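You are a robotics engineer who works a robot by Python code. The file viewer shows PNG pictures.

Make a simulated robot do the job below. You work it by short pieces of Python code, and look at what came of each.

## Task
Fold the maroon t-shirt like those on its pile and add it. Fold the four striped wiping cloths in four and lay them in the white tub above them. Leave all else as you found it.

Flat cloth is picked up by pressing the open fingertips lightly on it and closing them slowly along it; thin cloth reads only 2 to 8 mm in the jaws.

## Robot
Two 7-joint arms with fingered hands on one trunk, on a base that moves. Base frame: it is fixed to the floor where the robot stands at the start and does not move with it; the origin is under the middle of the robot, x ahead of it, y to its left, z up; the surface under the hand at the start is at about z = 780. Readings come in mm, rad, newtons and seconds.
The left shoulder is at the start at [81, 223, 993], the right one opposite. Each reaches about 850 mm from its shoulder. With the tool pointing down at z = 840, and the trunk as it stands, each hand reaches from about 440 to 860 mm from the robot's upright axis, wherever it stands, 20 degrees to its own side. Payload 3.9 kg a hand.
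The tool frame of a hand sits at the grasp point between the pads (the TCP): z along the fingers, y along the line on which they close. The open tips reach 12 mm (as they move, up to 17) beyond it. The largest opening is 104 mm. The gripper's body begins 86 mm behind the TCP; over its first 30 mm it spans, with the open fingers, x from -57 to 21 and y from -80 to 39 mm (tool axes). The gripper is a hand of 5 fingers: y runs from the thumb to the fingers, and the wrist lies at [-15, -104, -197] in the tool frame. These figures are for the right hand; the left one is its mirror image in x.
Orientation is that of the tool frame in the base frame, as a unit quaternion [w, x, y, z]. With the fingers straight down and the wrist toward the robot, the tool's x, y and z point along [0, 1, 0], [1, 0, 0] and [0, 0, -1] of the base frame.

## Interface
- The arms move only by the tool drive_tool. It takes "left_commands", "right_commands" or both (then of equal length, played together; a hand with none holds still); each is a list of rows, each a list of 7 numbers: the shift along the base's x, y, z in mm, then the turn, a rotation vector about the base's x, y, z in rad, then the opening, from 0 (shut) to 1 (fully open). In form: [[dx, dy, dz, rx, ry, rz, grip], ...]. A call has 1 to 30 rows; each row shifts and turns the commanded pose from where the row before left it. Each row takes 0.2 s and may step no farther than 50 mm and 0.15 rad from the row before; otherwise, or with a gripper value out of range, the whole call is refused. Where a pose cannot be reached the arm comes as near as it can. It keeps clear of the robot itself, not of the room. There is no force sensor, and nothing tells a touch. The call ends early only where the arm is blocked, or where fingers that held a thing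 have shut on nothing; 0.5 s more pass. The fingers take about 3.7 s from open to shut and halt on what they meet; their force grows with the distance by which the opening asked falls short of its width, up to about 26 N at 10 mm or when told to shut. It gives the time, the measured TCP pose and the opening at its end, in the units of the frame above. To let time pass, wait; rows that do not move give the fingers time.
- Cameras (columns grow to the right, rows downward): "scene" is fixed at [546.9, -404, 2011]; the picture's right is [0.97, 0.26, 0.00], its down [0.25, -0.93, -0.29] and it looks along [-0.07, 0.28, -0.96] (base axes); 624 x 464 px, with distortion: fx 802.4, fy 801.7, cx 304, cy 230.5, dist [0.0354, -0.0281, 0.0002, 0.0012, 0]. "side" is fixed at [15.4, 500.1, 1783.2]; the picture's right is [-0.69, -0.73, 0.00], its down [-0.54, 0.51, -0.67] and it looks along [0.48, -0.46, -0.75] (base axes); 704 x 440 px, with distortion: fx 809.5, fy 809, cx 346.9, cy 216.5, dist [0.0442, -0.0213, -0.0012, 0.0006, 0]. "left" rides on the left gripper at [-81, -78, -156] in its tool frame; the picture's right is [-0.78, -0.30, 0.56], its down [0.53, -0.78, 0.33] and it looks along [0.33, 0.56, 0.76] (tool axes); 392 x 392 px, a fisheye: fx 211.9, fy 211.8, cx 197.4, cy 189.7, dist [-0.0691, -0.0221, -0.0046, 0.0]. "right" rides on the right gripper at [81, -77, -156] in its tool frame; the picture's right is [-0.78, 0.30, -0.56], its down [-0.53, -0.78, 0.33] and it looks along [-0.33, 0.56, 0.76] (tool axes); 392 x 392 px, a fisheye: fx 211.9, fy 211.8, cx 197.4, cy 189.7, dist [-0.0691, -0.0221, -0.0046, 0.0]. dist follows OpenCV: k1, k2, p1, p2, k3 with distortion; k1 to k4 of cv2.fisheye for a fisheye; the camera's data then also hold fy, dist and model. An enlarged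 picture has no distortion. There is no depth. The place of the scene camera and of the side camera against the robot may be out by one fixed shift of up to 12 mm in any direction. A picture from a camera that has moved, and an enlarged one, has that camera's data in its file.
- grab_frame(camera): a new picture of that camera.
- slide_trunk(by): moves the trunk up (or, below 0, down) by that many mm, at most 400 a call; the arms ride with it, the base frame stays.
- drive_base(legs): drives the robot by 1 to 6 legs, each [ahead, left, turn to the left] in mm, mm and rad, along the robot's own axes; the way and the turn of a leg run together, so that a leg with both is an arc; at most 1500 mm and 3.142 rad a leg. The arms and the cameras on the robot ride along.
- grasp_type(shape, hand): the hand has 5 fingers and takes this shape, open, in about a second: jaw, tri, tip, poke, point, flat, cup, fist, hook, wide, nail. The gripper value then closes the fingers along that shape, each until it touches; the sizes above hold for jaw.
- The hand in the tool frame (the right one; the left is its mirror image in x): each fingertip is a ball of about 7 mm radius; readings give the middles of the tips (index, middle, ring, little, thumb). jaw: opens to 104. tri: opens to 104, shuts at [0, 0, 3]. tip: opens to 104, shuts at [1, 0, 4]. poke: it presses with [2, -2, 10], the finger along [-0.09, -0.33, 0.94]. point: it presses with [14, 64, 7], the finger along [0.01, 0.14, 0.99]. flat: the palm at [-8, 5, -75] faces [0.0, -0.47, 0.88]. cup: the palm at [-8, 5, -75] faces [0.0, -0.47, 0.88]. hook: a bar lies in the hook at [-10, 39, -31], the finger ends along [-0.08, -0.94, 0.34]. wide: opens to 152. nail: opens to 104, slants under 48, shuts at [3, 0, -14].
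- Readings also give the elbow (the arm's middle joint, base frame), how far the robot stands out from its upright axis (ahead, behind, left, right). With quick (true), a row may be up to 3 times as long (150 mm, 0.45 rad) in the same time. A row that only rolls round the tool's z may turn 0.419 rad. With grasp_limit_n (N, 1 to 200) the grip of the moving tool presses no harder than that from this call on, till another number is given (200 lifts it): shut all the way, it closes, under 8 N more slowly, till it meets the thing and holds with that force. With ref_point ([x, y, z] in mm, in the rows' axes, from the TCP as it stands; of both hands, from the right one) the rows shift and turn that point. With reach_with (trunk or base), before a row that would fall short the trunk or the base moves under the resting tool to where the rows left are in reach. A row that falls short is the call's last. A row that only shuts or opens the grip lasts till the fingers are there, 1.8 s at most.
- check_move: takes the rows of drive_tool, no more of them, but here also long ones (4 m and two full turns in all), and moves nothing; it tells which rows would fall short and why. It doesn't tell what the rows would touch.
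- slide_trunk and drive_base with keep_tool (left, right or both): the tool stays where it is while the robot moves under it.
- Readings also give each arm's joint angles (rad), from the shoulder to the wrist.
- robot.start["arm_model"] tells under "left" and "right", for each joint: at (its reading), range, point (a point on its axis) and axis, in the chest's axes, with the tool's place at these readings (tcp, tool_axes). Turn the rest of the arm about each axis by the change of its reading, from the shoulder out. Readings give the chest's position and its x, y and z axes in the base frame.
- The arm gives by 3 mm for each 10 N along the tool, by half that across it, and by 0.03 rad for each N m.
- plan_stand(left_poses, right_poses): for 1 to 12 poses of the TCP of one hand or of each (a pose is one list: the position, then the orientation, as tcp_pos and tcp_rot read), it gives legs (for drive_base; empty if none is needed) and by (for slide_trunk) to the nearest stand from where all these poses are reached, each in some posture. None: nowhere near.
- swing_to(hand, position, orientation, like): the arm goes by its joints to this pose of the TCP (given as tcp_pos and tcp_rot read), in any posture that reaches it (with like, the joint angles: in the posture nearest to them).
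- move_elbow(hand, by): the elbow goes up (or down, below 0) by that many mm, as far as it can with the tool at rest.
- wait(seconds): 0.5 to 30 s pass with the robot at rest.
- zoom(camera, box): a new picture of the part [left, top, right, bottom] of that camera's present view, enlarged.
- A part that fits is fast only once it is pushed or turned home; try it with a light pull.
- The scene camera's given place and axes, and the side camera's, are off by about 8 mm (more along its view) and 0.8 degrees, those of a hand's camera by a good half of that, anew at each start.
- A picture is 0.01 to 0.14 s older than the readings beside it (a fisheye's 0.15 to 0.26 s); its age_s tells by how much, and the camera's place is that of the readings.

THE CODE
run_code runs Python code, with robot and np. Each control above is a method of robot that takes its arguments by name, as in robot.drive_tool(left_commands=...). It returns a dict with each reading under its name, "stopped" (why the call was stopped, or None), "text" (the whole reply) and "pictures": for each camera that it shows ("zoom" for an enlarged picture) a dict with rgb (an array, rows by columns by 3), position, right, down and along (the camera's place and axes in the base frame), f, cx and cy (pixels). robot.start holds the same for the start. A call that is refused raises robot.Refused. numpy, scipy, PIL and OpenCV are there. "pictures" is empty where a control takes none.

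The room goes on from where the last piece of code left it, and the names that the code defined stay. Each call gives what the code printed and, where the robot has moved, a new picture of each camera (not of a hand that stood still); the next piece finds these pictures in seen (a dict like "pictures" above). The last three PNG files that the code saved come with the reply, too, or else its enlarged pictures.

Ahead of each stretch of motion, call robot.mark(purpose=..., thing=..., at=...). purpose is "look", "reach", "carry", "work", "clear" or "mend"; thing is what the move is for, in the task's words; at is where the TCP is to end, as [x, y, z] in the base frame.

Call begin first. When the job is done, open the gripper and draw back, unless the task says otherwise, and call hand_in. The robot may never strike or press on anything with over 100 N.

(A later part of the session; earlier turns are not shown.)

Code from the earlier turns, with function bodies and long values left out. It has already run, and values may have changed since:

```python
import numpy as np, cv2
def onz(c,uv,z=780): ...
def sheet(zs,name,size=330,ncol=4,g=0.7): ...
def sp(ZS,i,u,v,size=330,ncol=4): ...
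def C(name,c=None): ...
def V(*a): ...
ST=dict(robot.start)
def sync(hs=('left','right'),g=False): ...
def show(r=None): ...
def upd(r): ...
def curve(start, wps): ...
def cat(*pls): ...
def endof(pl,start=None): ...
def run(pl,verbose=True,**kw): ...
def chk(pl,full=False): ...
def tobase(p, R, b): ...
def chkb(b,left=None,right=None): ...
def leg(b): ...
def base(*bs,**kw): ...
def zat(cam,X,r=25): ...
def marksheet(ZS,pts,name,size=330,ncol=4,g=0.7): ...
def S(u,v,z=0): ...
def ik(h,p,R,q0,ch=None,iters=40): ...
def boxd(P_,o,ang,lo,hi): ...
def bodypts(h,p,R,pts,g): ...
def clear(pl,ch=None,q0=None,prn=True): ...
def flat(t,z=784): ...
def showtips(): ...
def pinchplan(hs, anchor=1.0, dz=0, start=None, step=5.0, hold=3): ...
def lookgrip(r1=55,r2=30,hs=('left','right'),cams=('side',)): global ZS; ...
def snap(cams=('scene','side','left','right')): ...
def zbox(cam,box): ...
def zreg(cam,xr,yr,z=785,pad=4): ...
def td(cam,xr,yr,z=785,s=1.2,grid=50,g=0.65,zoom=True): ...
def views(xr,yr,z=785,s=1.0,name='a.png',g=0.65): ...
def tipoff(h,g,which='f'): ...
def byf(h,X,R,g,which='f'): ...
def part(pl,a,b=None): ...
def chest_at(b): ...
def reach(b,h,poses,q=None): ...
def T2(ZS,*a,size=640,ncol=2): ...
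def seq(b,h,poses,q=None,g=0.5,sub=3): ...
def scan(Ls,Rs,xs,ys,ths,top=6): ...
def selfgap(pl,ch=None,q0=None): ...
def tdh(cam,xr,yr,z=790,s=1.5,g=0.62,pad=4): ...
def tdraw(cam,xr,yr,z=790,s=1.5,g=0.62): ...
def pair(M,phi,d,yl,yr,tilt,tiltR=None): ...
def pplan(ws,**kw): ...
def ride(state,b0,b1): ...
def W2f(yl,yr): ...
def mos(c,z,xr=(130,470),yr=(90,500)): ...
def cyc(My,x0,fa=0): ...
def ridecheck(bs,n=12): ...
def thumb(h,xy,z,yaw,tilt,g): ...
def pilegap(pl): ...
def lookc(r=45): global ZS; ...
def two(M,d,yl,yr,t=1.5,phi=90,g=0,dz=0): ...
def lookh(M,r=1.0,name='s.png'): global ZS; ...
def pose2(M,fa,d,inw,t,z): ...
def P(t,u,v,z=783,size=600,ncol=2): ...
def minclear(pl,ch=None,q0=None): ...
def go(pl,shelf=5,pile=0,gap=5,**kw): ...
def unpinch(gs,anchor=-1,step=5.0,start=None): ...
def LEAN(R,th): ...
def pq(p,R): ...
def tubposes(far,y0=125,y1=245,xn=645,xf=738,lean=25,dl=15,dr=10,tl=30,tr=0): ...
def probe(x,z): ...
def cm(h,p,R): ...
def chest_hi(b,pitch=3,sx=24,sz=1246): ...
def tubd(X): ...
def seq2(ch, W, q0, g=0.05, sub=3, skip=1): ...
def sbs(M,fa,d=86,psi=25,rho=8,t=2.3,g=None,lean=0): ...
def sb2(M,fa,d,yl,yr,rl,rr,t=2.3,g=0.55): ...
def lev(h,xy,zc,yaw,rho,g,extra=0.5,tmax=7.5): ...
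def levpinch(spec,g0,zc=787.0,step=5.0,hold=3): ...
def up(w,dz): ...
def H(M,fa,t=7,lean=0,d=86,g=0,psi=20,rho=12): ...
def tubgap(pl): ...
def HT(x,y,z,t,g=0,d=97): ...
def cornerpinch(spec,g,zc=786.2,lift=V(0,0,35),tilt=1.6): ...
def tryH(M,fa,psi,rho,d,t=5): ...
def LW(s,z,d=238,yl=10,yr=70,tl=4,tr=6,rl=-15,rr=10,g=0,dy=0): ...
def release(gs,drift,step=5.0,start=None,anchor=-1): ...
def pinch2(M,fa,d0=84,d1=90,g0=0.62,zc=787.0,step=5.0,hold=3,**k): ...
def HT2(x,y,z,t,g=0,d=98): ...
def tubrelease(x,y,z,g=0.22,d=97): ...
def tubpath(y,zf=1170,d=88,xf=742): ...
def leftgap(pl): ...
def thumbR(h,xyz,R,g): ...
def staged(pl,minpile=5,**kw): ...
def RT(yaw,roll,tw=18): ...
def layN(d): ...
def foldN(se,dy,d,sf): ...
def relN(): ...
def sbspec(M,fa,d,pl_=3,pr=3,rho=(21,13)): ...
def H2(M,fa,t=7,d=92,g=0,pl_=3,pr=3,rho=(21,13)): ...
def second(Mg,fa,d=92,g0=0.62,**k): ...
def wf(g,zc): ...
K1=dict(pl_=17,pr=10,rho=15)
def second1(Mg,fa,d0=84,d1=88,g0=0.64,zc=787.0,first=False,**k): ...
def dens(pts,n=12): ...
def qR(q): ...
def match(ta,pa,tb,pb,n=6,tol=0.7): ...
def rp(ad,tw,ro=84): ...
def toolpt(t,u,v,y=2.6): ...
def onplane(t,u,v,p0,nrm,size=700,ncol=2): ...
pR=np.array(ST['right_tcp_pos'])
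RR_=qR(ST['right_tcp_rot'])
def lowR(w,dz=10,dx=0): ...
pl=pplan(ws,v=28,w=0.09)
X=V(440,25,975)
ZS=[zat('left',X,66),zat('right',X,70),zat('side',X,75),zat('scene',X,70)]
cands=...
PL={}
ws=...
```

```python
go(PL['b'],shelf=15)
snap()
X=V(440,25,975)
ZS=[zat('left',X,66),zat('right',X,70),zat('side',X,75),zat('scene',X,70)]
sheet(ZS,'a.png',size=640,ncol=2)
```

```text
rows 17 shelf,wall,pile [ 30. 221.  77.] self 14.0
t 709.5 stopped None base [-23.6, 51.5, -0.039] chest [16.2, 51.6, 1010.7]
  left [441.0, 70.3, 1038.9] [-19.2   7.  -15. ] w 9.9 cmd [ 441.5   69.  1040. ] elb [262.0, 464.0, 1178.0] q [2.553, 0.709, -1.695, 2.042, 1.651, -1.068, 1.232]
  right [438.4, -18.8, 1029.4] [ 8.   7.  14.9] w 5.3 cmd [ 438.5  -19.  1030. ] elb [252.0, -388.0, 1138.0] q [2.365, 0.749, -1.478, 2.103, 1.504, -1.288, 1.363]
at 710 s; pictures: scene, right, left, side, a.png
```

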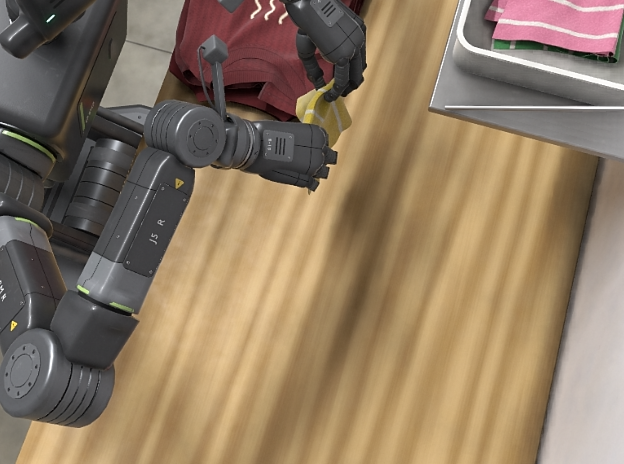

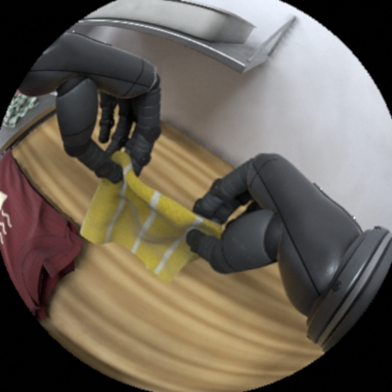

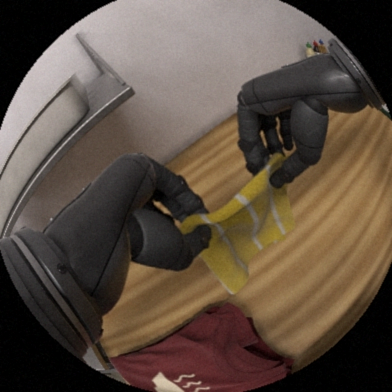

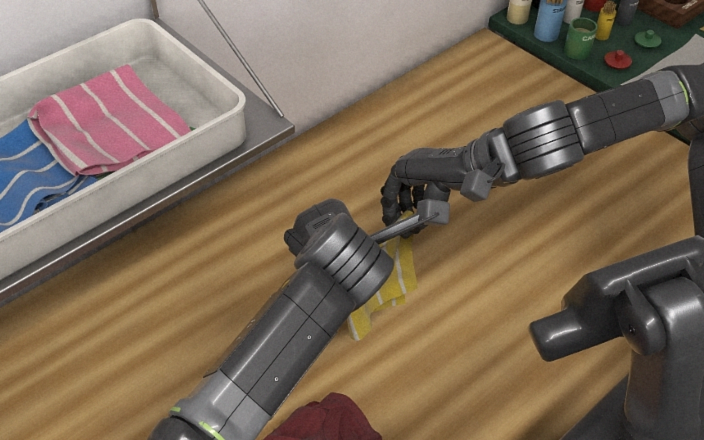

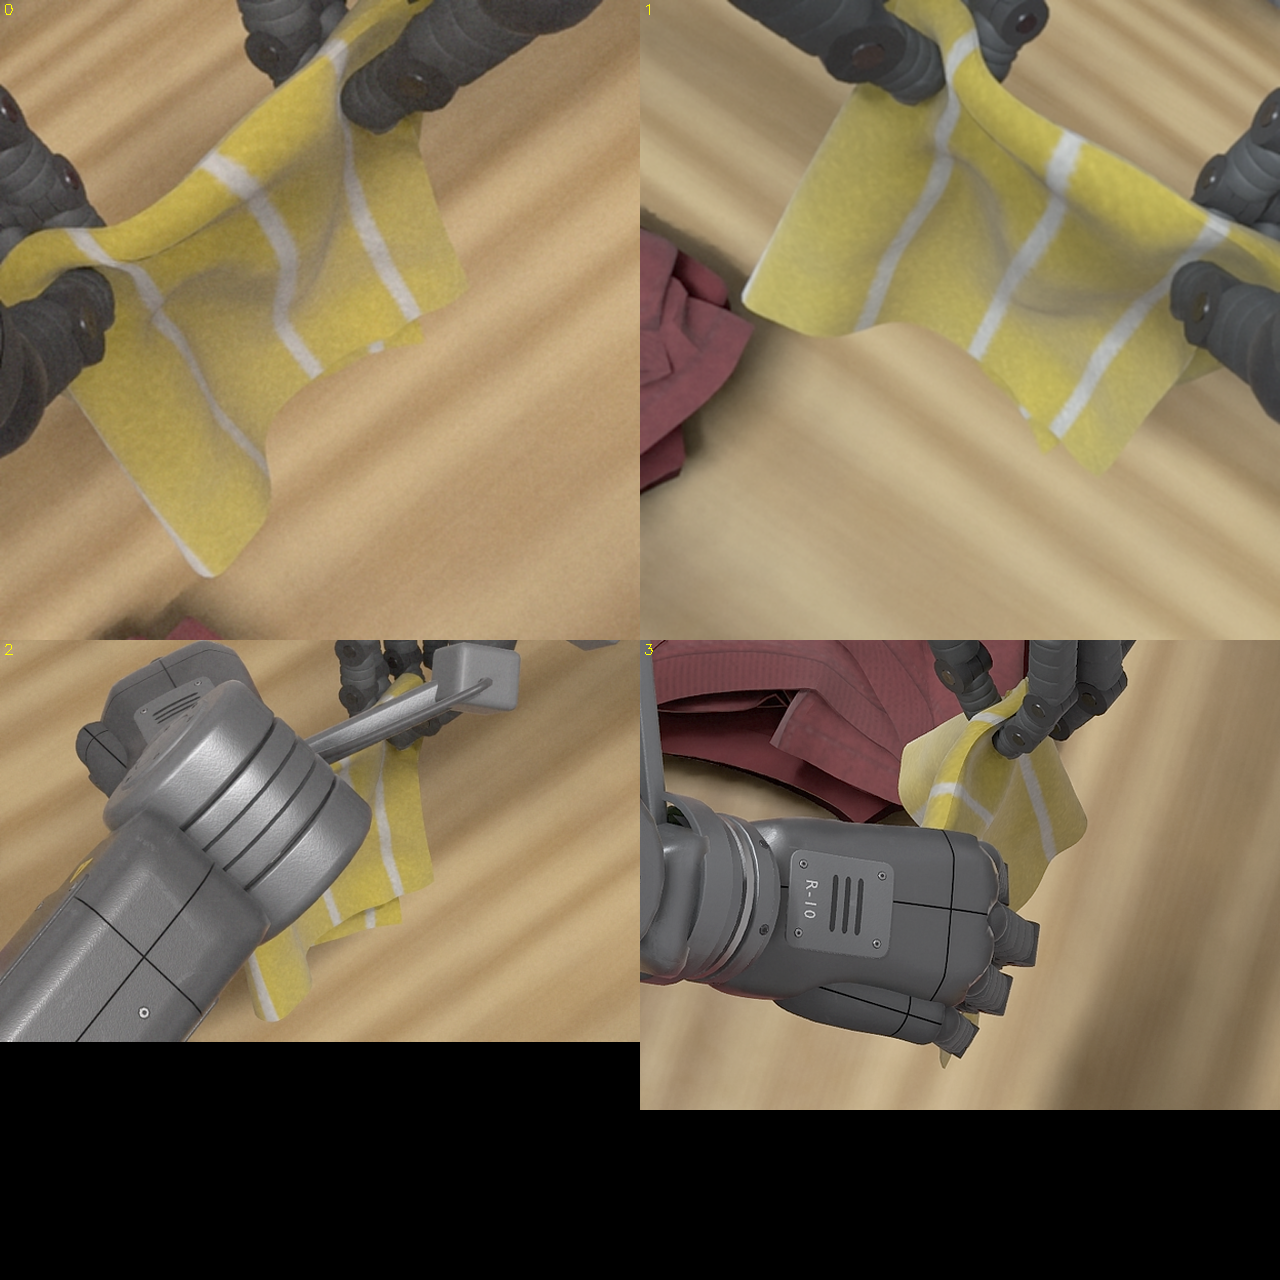

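```python
s3=T2(ZS,(0,80,230),(1,965,42)); s2=T2(ZS,(0,215,160),(1,1071,138)); s1=T2(ZS,(0,335,42),(1,1218,222))
print(s3,s2,s1,np.linalg.norm(s3[0]-s2[0]),np.linalg.norm(s2[0]-s1[0]),np.linalg.norm(s3[0]-s1[0]))
print('BL',T2(ZS,(0,207,576),(1,745,300),(2,268,1020)))
print('BR',T2(ZS,(0,466,288),(1,1103,472),(2,433,880)))
print('BR under',T2(ZS,(0,421,342),(1,1046,453),(2,402,922)))
print('s2 end',T2(ZS,(0,316,375),(1,974,356),(2,337,922)))
print('s3 end',T2(ZS,(0,266,468),(1,866,328)))
```

```text
(array([ 438.8,   60.3, 1057.6]), [0.1, 0.1]) (array([ 431.5,   27.8, 1056. ]), [0.9, 0.9]) (array([ 433.2,  -10.8, 1056.7]), [0.4, 0.4]) 33.348163367717866 38.643757581270485 71.3258718839104
BL (array([399.6,  95.8, 938.8]), [1.2, 2.2, 3.4])
BR (array([415. , -33.2, 915. ]), [1.3, 1.1, 1.2])
BR under (array([416.1, -13. , 897.2]), [1.3, 1.7, 1.3])
s2 end (array([423.1,  27.7, 928.5]), [0.8, 1.6, 1.9])
s3 end (array([410.2,  61.2, 934.1]), [0.3, 0.3])
at 710 s; pictures: none, as the robot has not moved
```

```python
robot.mark(purpose='carry',thing='yellow striped wiping cloth',at=[745,338,1188])
r=upd(robot.slide_trunk(by=250)); sync(); show()
if not r['stopped']:
    ridecheck([(78,184,0.07)])
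    base((78,184,0.07))
```

```text
t 713.4 stopped None base [-23.6, 51.5, -0.039] chest [-51.2, 54.2, 1267.6]
  left [441.1, 70.5, 1288.3] [-19.1   6.8 -15.1] w 9.9 cmd [ 441.1   70.5 1288.3] elb [274.0, 437.0, 1327.0] q [1.756, 0.604, -1.157, 1.855, 1.356, -1.398, 1.056]
  right [438.6, -18.6, 1278.4] [ 8.   7.1 14.9] w 5.3 cmd [ 438.6  -18.6 1278.4] elb [247.0, -355.0, 1304.0] q [1.667, 0.616, -1.063, 1.923, 1.241, -1.522, 1.152]
shelf clearance [80. 65.] {'left': (array([ 538.,  253., 1288.]), array([-12.8,   6.8, -15.1])), 'right': (array([ 545.,  165., 1278.]), array([14.3,  7.1, 14.9]))}
t 715.8 stopped None base [78.5, 181.4, 0.073] chest [50.5, 183.7, 1267.7]
  left [537.8, 253.7, 1288.8] [-12.9   6.8 -15.1] w 9.3 cmd [ 537.8  253.7 1288.8] elb [332.0, 600.0, 1328.0] q [1.758, 0.604, -1.157, 1.857, 1.358, -1.398, 1.056]
  right [545.4, 164.8, 1279.3] [14.3  7.1 14.8] w 5.3 cmd [ 545.4  164.8 1279.3] elb [392.0, -190.0, 1305.0] q [1.669, 0.616, -1.063, 1.922, 1.243, -1.522, 1.152]
at 716 s; pictures: scene, right, left, side
```

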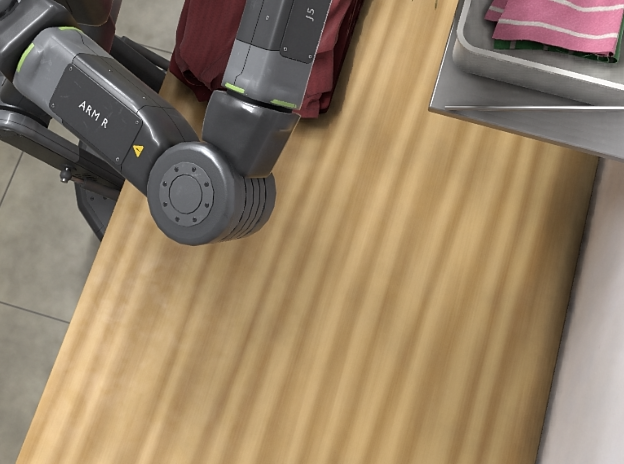

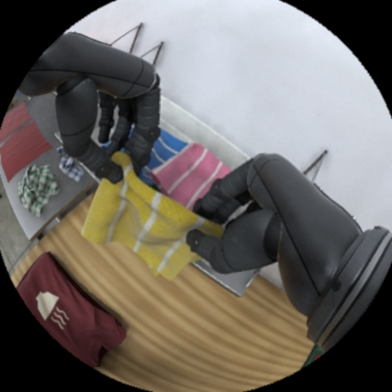

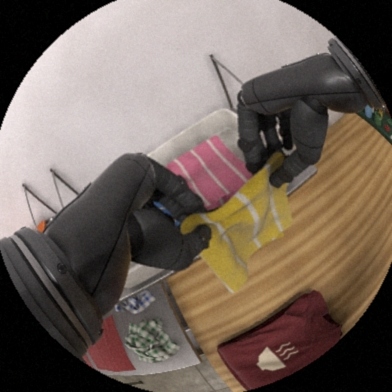

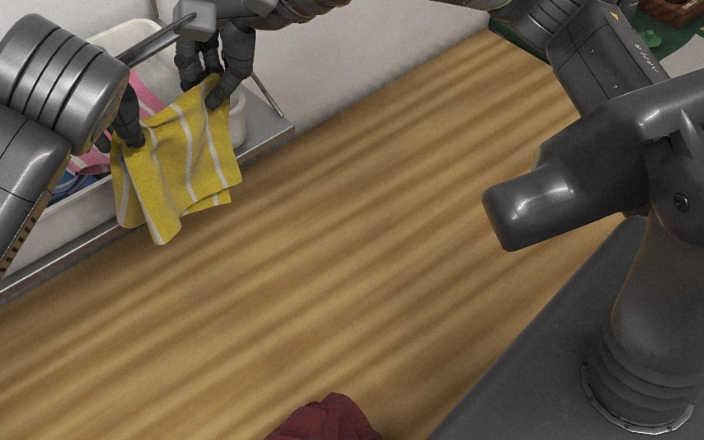

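```python
ws=[lowR(HT2(550,275,1293,7,d=90),8),lowR(HT2(566,334,1294,6,d=92),6)]
pl=pplan(ws,v=24)
print(tubgap(pl),selfgap(pl).min())
go(pl,shelf=-200,gap=-1)
snap()
X=V(740,290,1170)
ZS=[zat('left',X,60),zat('right',X,60),zat('side',V(700,290,1170),100),zat('left',V(565,334,1230),75)]
sheet(ZS,'a.png',size=640,ncol=2)
```

```text
[(82, 6), (72, 0)] 10.0
rows 7 shelf,wall,pile [129. 270. 378.] self 10.0
t 719.8 stopped None base [78.4, 181.3, 0.073] chest [50.4, 185.0, 1267.5]
  left [567.9, 379.7, 1293.6] [-16.7   6.  -13.9] w 9.3 cmd [ 567.6  380.  1294. ] elb [288.0, 653.0, 1304.0] q [1.682, 0.822, -1.059, 1.696, 1.525, -1.388, 0.604]
  right [564.2, 287.5, 1287.9] [ 7.9  6.1 13.8] w 5.3 cmd [ 564.4  288.  1288. ] elb [423.0, -67.0, 1339.0] q [1.77, 0.223, -1.182, 1.616, 1.103, -1.585, 1.326]
at 720 s; pictures: scene, right, left, side, a.png
```

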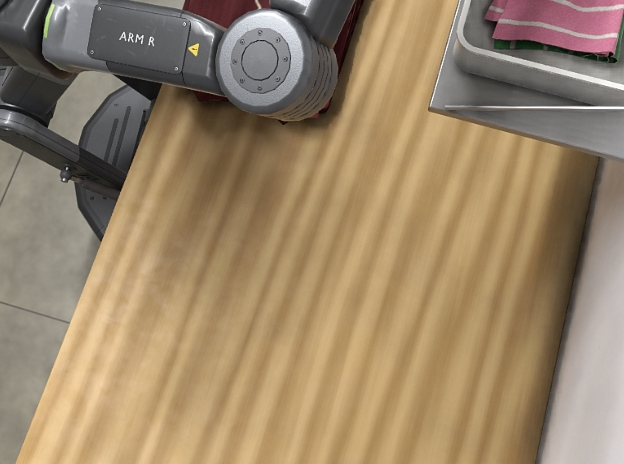

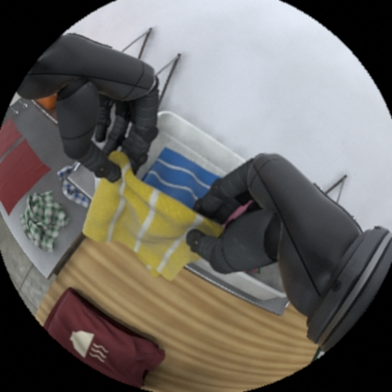

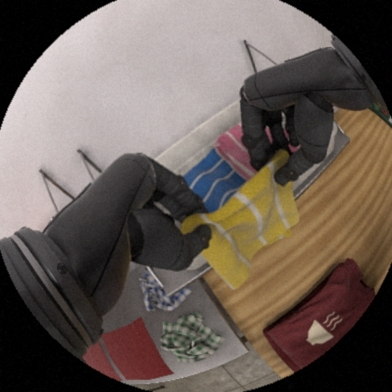

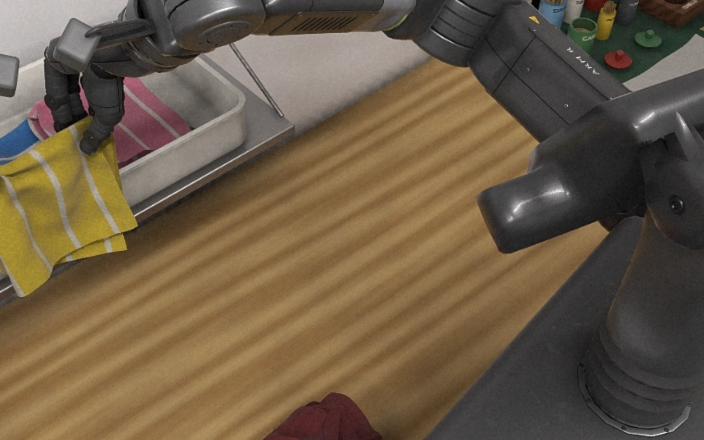

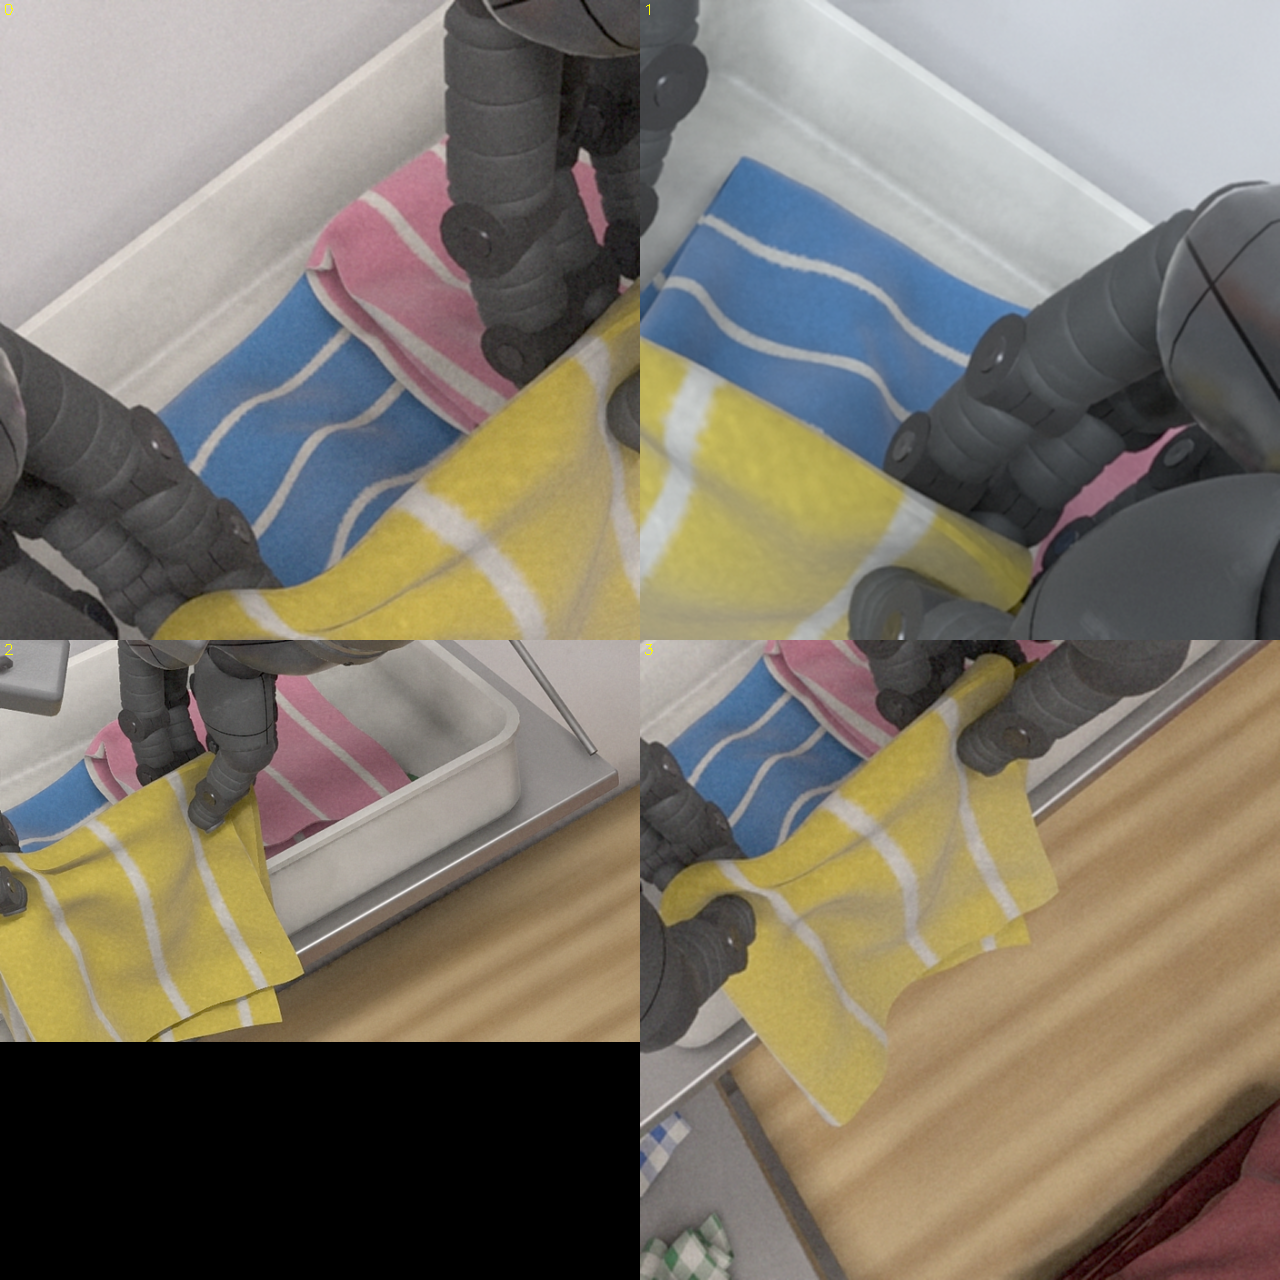

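```python
print('pink corner',T2(ZS,(0,308,268),(2,86,757)),T2(ZS,(0,329,250),(2,104,745)),T2(ZS,(0,368,193),(2,134,712)))
print('blue s1 at pink',T2(ZS,(0,343,335),(2,106,806)))
print('blue s1'); match(0,[(320,360),(290,385),(245,407),(215,440)],1,[(705,220),(750,248),(800,265),(850,278),(885,300),(915,335),(965,360)],n=10)
print('blue s2'); match(0,[(380,408),(330,428),(300,460),(270,510)],1,[(665,283),(700,293),(730,322),(780,347),(840,362),(875,380),(905,418)],n=10)
for y,zf in((336,1190),(340,1190),(343,1192)):
    ws=[lowR(w,dz,dx) for w,dz,dx in zip(tubpath(y,zf,d=92,xf=748)[1:],(5,3,0,-2),(2,4,6,7))]
    pl=pplan(ws,v=[24,22,18,12]); print(y,zf,tubgap(pl),leftgap(pl),selfgap(pl).min(),chk(pl)[:420].replace('\n',' '))
```

```text
pink corner (array([ 806.4,  254. , 1141.6]), [0.9, 0.9]) (array([ 794.4,  245.3, 1153.2]), [0.9, 0.9]) (array([ 773.3,  228.5, 1182.7]), [0.9, 0.9])
blue s1 at pink (array([ 754.5,  269.4, 1146.3]), [0.6, 0.6])
blue s1
(320, 360) [([850.0, 278.0], [609.8, 326.0, 1299.9]), ([857.0, 282.0], [614.7, 324.6, 1294.7]), ([864.0, 287.0], [619.9, 323.1, 1289.2]), ([868.0, 289.0], [622.6, 322.3, 1286.3]), ([874.0, 293.0], [628.4, 320.6, 1280.1]), ([878.0, 296.0], [631.5, 319.7, 1276.8]), ([882.0, 298.0], [634.6, 318.8, 1273.4]), ([885.0, 300.0], [637.9, 317.9, 1269.9]), ([888.0, 304.0], [641.6, 316.8, 1265.7]), ([950.0, 352.0], [752.5, 284.5, 1144.6]), ([955.0, 355.0], [766.0, 280.6, 1130.2])]
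(290, 385) [([850.0, 278.0], [638.5, 327.8, 1269.2]), ([857.0, 282.0], [645.5, 326.1, 1261.7]), ([864.0, 287.0], [653.1, 324.4, 1253.6]), ([874.0, 293.0], [665.8, 321.4, 1240.0]), ([900.0, 318.0], [713.3, 310.3, 1187.5]), ([903.0, 321.0], [721.1, 308.5, 1178.7]), ([930.0, 342.0], [805.2, 289.0, 1086.8])]
(245, 407) [([874.0, 293.0], [750.8, 322.9, 1152.5]), ([885.0, 300.0], [781.7, 318.0, 1119.8])]
(215, 440) [([835.0, 274.0], [755.7, 340.7, 1143.8])]
blue s2
(380, 408) [([834.0, 360.0], [604.9, 320.1, 1280.7]), ([844.0, 364.0], [610.9, 318.1, 1273.7]), ([899.0, 410.0], [677.7, 294.9, 1188.0])]
(330, 428) [([875.0, 380.0], [710.9, 305.3, 1155.3])]
(300, 460) [([840.0, 362.0], [722.4, 319.9, 1138.4]), ([893.0, 403.0], [1001.8, 267.8, 790.5])]
(270, 510) [([700.0, 293.0], [611.0, 353.2, 1268.9]), ([709.0, 302.0], [618.9, 352.3, 1258.3]), ([770.0, 342.0], [696.1, 344.5, 1159.1])]
336 1190 [(26, 13), (34, 13)] 5.8 4.0 every row is in reach left fingertips at the last pose, as now bent (base frame): [[759.0, 372.0, 1189.0], [764.0, 387.0, 1183.0], [764.0, 405.0, 1184.0], [771.0, 421.0, 1191.0], [746.0, 382.0, 1190.0]] right fingertips at the last pose, as now bent (base frame): [[747.0, 298.0, 1190.0], [750.0, 281.0, 1186.0], [747.0, 263.0, 1185.0], [751.0, 246.0, 1193.0], [733.0, 290.0, 1191.0]]
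340 1190 [(26, 13), (35, 13)] 1.8 4.0 every row is in reach left fingertips at the last pose, as now bent (base frame): [[759.0, 376.0, 1188.0], [764.0, 391.0, 1183.0], [764.0, 409.0, 1184.0], [771.0, 425.0, 1191.0], [746.0, 385.0, 1190.0]] right fingertips at the last pose, as now bent (base frame): [[747.0, 302.0, 1190.0], [750.0, 285.0, 1186.0], [747.0, 267.0, 1185.0], [752.0, 250.0, 1193.0], [733.0, 293.0, 1191.0]]
343 1192 [(27, 13), (36, 13)] -1.2 4.0 every row is in reach left fingertips at the last pose, as now bent (base frame): [[759.0, 379.0, 1191.0], [764.0, 394.0, 1186.0], [764.0, 412.0, 1187.0], [771.0, 428.0, 1194.0], [747.0, 388.0, 1192.0]] right fingertips at the last pose, as now bent (base frame): [[747.0, 305.0, 1192.0], [750.0, 288.0, 1188.0], [747.0, 270.0, 1187.0], [752.0, 253.0, 1195.0], [733.0, 297.0, 1193.0]]
at 720 s; pictures: scene, side
```

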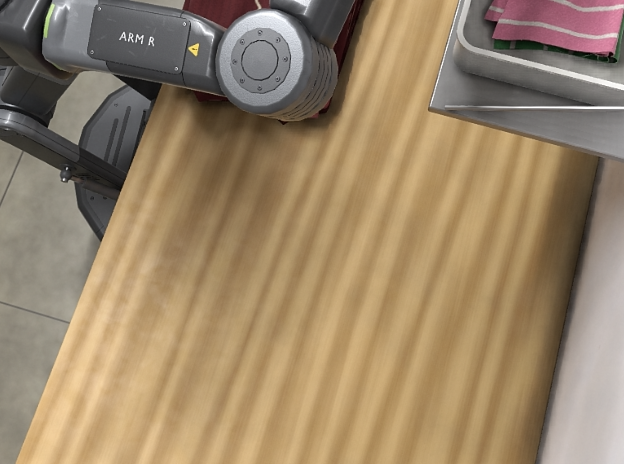

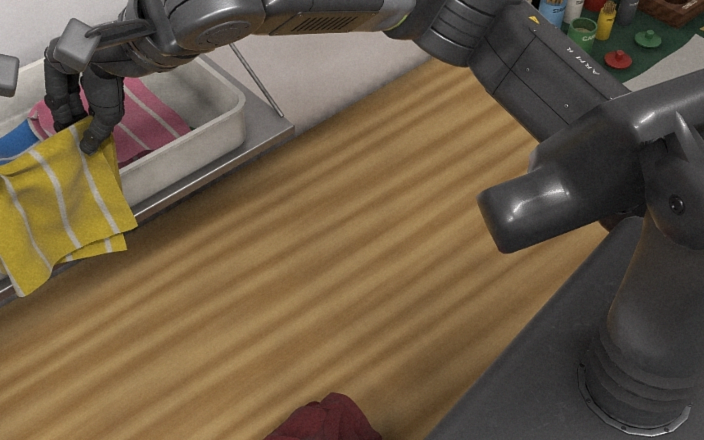

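```python
ws=[lowR(w,dz,dx) for w,dz,dx in zip(tubpath(333.5,1185,d=92,xf=750)[1:],(5,3,0,-3),(2,4,6,7))]
pl=pplan(ws,v=[24,22,18,12]); print(tubgap(pl),leftgap(pl),selfgap(pl).min())
if leftgap(pl)>4:
    go(pl,shelf=-200,gap=-1)
    snap()
    X=V(695,335,1165)
    ZS=[zat('left',X,75),zat('right',X,75),zat('side',X,90)]
    sheet(ZS,'a.png',size=700,ncol=2)
```

```text
[(21, 13), (31, 13)] 8.2 4.0
rows 14 shelf,wall,pile [ 30.  83. 371.] self 4.0
t 723.6 stopped None base [78.4, 181.3, 0.073] chest [52.1, 184.6, 1267.9]
  left [752.2, 379.0, 1184.7] [-16.9   1.3 -14. ] w 9.0 cmd [ 751.6  379.5 1185. ] elb [378.0, 526.0, 1285.0] q [1.595, 0.347, -1.122, 0.733, 1.463, -1.216, 0.044]
  right [741.7, 287.3, 1187.7] [ 7.8  0.9 13.7] w 5.3 cmd [ 741.4  287.5 1188. ] elb [428.0, 9.0, 1296.0] q [1.635, -0.009, -1.225, 0.766, 1.094, -1.206, 0.782]
at 724 s; pictures: scene, right, left, side, a.png
```

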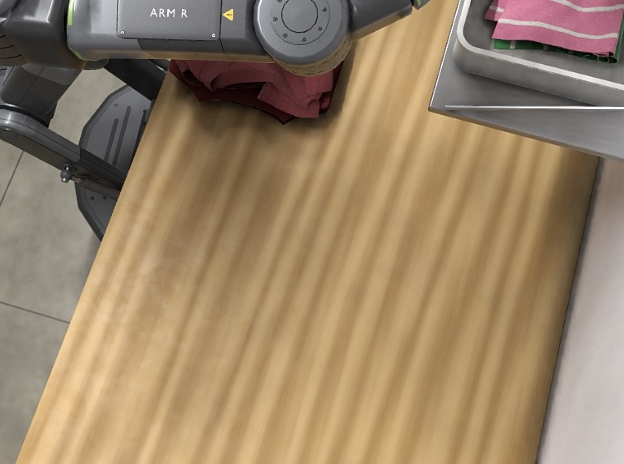

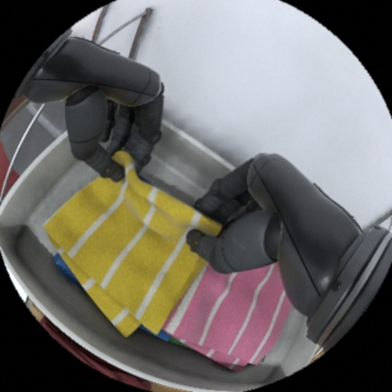

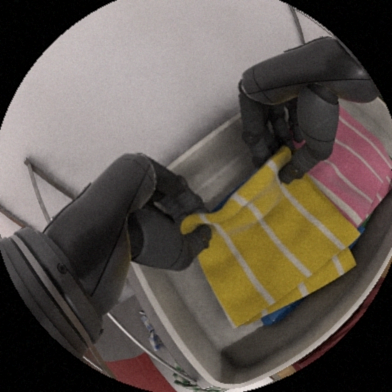

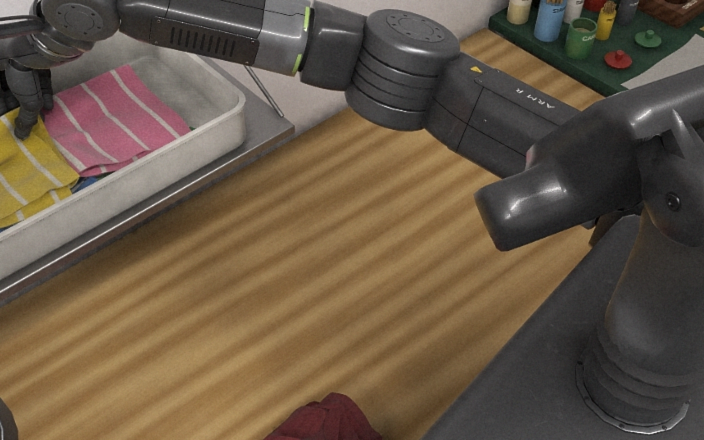

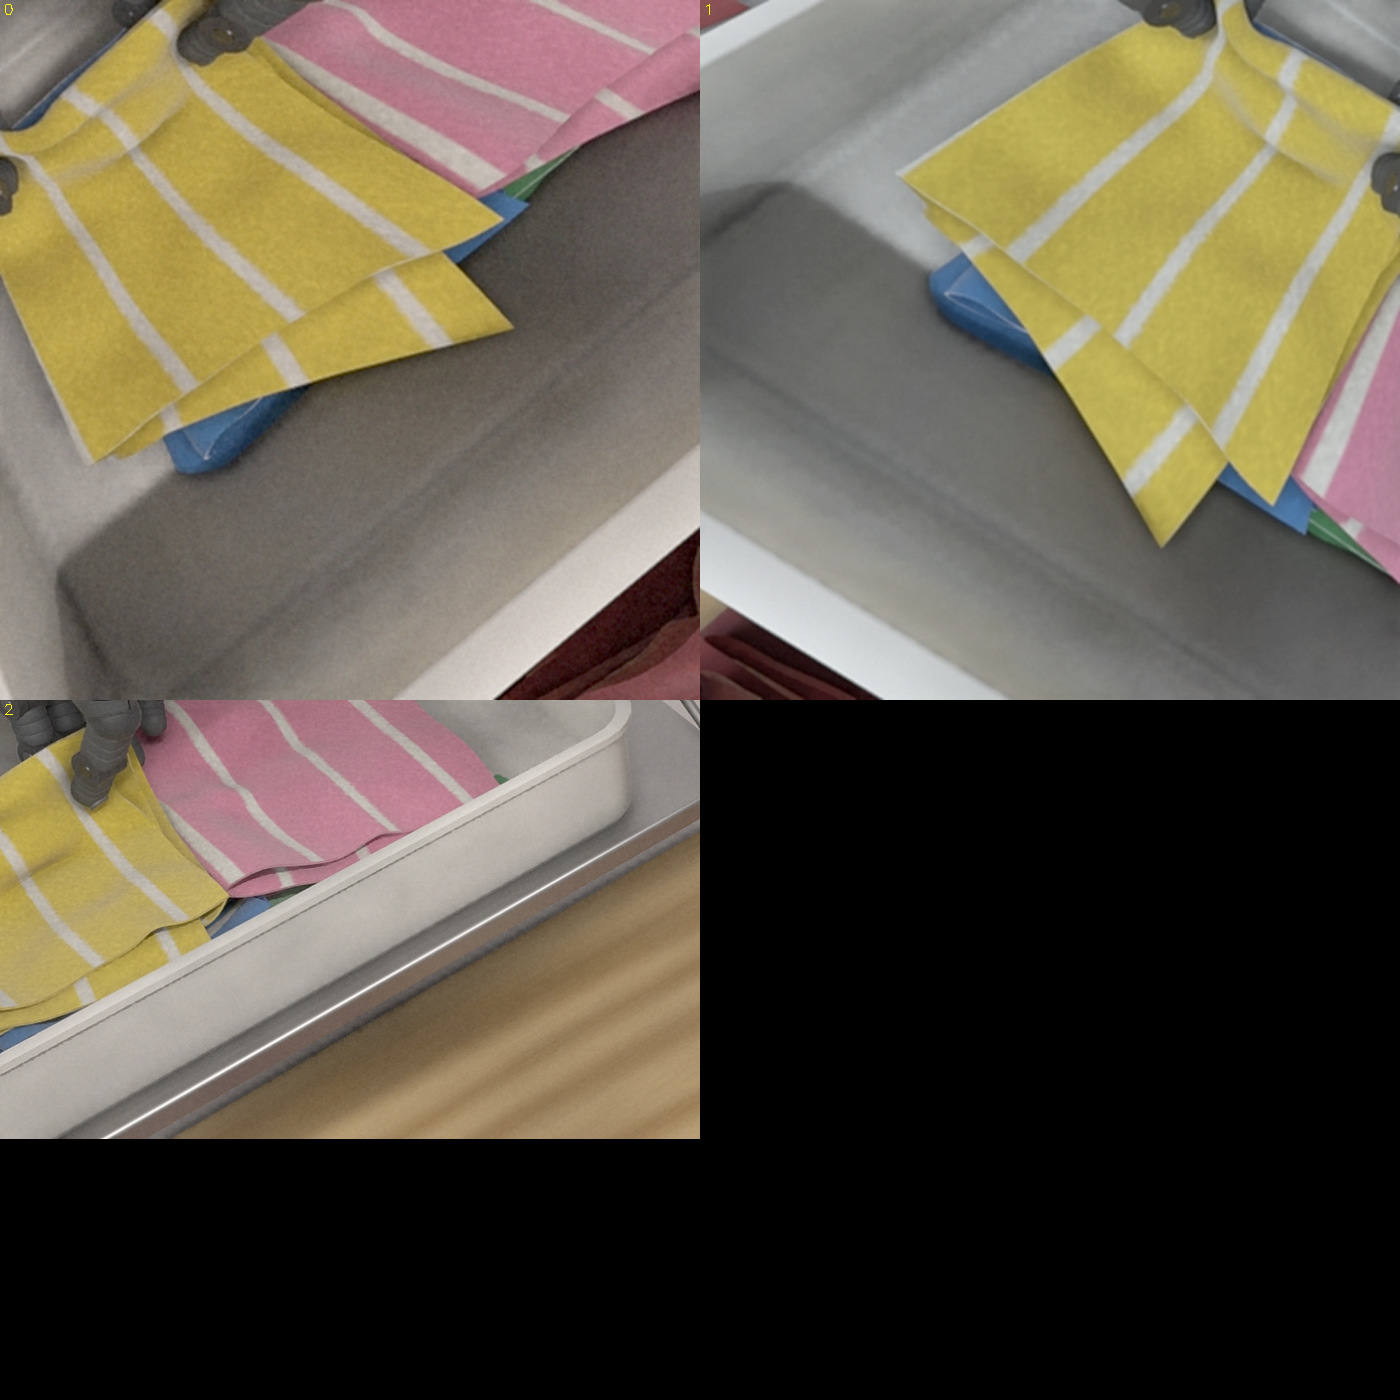

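```python
print('top R',T2(ZS,(0,502,218),(1,1274,505),size=700),'inner R',T2(ZS,(0,514,327),(1,1161,546),size=700),'L',T2(ZS,(0,90,463),(1,897,176),size=700))
g=0.22
p1=release({'left':g,'right':g},V(0,0,0),anchor=1)
p1['right']=[(p+V(0,-0.5*(i+1),0),R_,gg) for i,(p,R_,gg) in enumerate(p1['right'])]
e=endof(p1)
f=lambda d,gg:tuple((e[h][0]+d+V(0,s,0),e[h][1],gg) for h,s in(('left',1),('right',-2)))
p2=pplan([f(V(4,0,10),g),f(V(8,0,32),g),f(V(0,0,70),g)],start=e,v=[9,14,25],ease=False)
p3=pplan([H2((700,325,1287),-2,t=5,d=130,g=0.3,pl_=15,pr=12,rho=14)],start=endof(p2),v=25)
plr=cat(p1,p2,p3)
print(len(plr['left']),tubgap(plr),leftgap(plr),selfgap(plr).min(),chk(plr)[:30])
```

```text
top R (array([ 639.8,  272.8, 1174.3]), [0.7, 0.7]) inner R (array([ 621.5,  294.5, 1169.7]), [0.8, 0.8]) L (array([ 660.7,  408.8, 1180.3]), [0.5, 0.5])
14 [(10, 4), (18, 4)] 9.7 3.0 every row is in reach
left fin
at 724 s; pictures: scene, side
```

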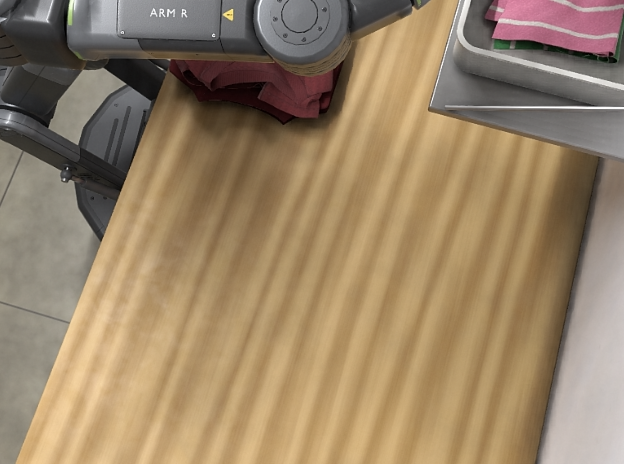

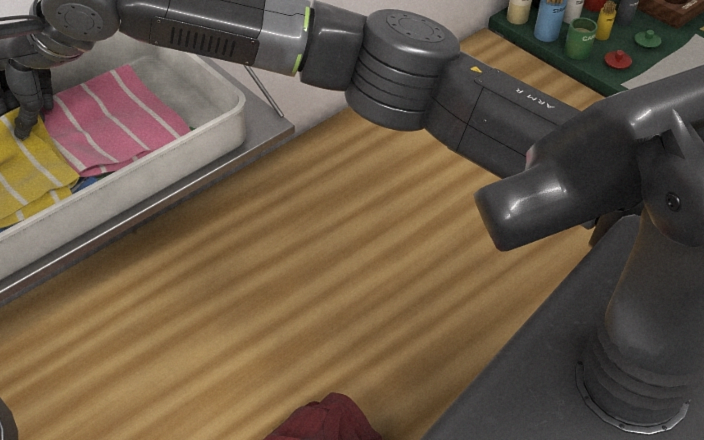

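```python
robot.mark(purpose='clear',thing='yellow striped wiping cloth',at=[702,390,1287])
go(plr,shelf=-200,gap=-1)
snap()
X=V(705,335,1165)
ZS=[zat('left',X,70),zat('right',X,70),zat('side',V(705,290,1165),110)]
sheet(ZS,'a.png',size=700,ncol=2)
```

```text
rows 14 shelf,wall,pile [ 30.  60. 371.] self 3.0
t 727.4 stopped None base [78.4, 181.3, 0.073] chest [51.3, 184.6, 1267.9]
  left [701.4, 389.3, 1286.8] [-17.1   5.  -14. ] w 29.4 cmd [ 702.3  390.  1287. ] elb [351.0, 573.0, 1322.0] q [1.723, 0.508, -1.122, 1.016, 1.511, -1.323, 0.209]
  right [697.6, 259.1, 1286.7] [ 9.8  4.9 13.9] w 31.0 cmd [ 697.7  260.  1287. ] elb [418.0, -54.0, 1363.0] q [1.855, 0.185, -1.384, 1.07, 1.312, -1.248, 0.906]
at 727 s; pictures: scene, right, left, side, a.png
```

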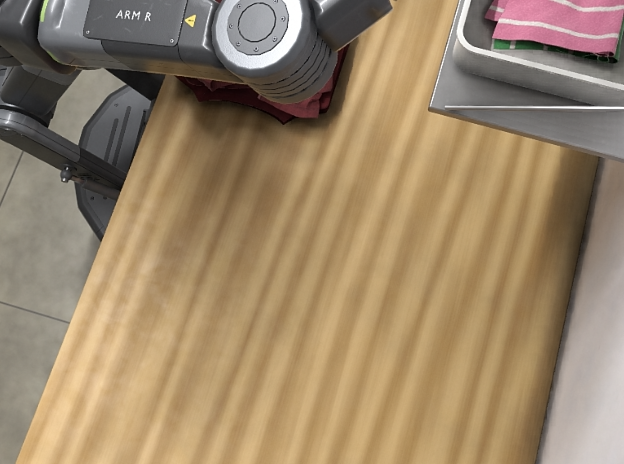

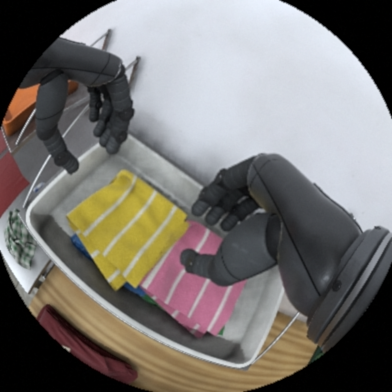

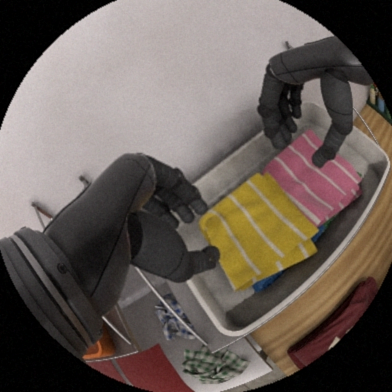

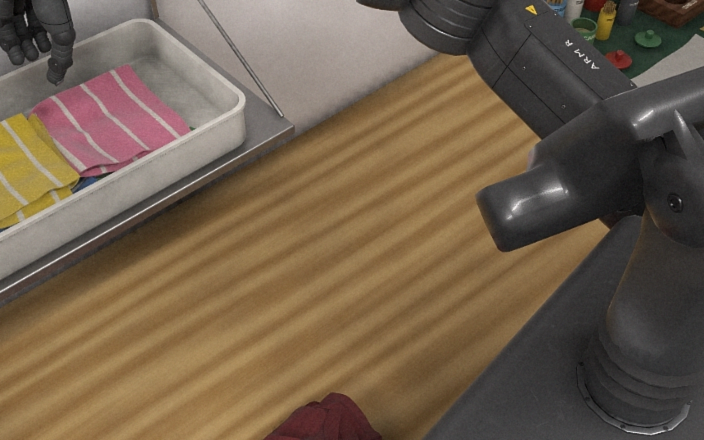

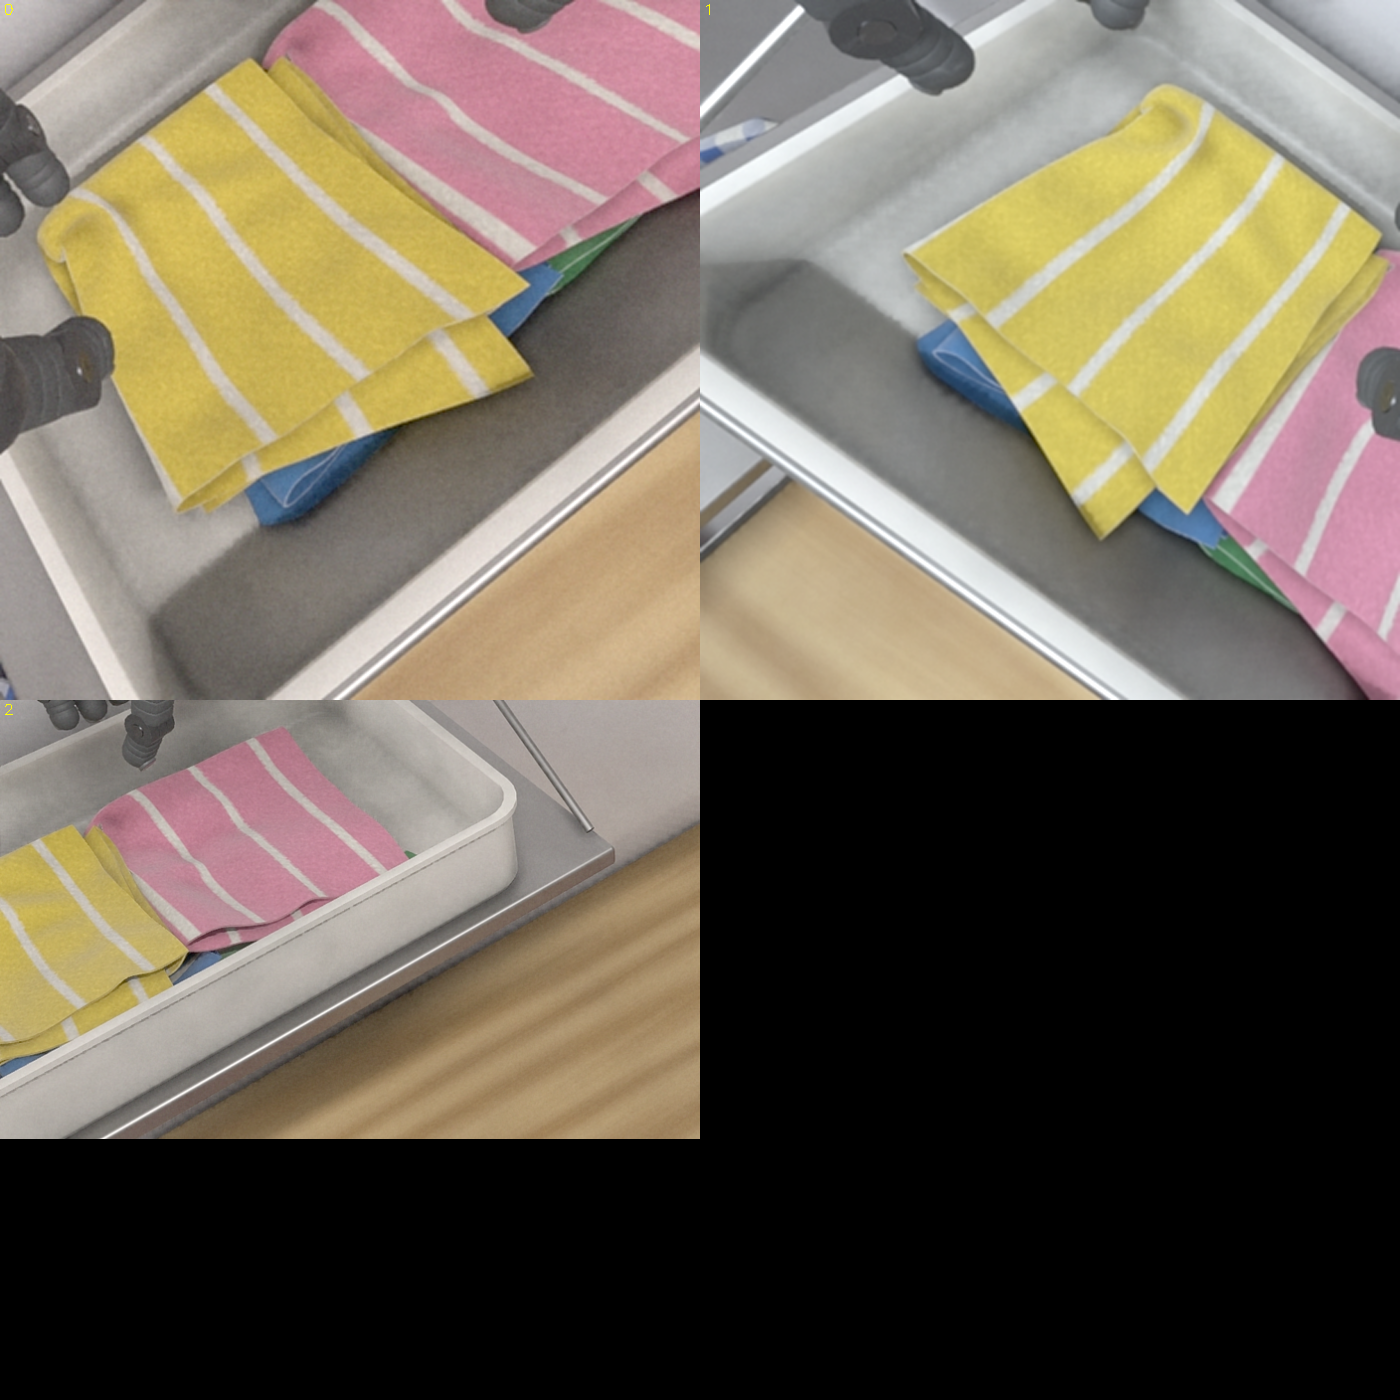

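```python
pts={'near L':((0,179,512),(1,905,255)),'near R':((0,530,285),(1,1188,513)),'under R':((0,533,376),(1,1102,540)),'far R':((0,251,59),(1,1381,233)),'far L':((0,40,232),(1,1143,103)),'s3 far':((0,76,193),(1,1209,107)),'s2 far':((0,144,142),(1,1278,160)),'s1 far':((0,210,87),(1,1345,205)),'s2 near':((0,361,375),(1,1074,388))}
for k,v in pts.items(): print(k,T2(ZS,*v,size=700))
Zp=[zat('left',V(705,200,1165),55),zat('right',V(705,200,1165),70)]
sheet(Zp,'a.png',size=700,ncol=2)
```

```text
near L (array([ 659.9,  413.5, 1168.1]), [0.2, 0.2])
near R (array([ 639.7,  274.3, 1174.8]), [0.8, 0.8])
under R (array([ 621.4,  293.8, 1162.2]), [1.1, 1.1])
far R (array([ 778.8,  267.9, 1174. ]), [0.3, 0.3])
far L (array([ 764.1,  390.2, 1188.4]), [5.8, 5.8])
s3 far (array([ 779. ,  368.3, 1181.8]), [0.3, 0.3])
s2 far (array([ 783.1,  329.2, 1171.1]), [0.1, 0.1])
s1 far (array([ 781.9,  289.9, 1172.7]), [0.1, 0.1])
s2 near (array([ 654.4,  334.3, 1166.2]), [0.6, 0.6])
at 727 s; pictures: a.png
```

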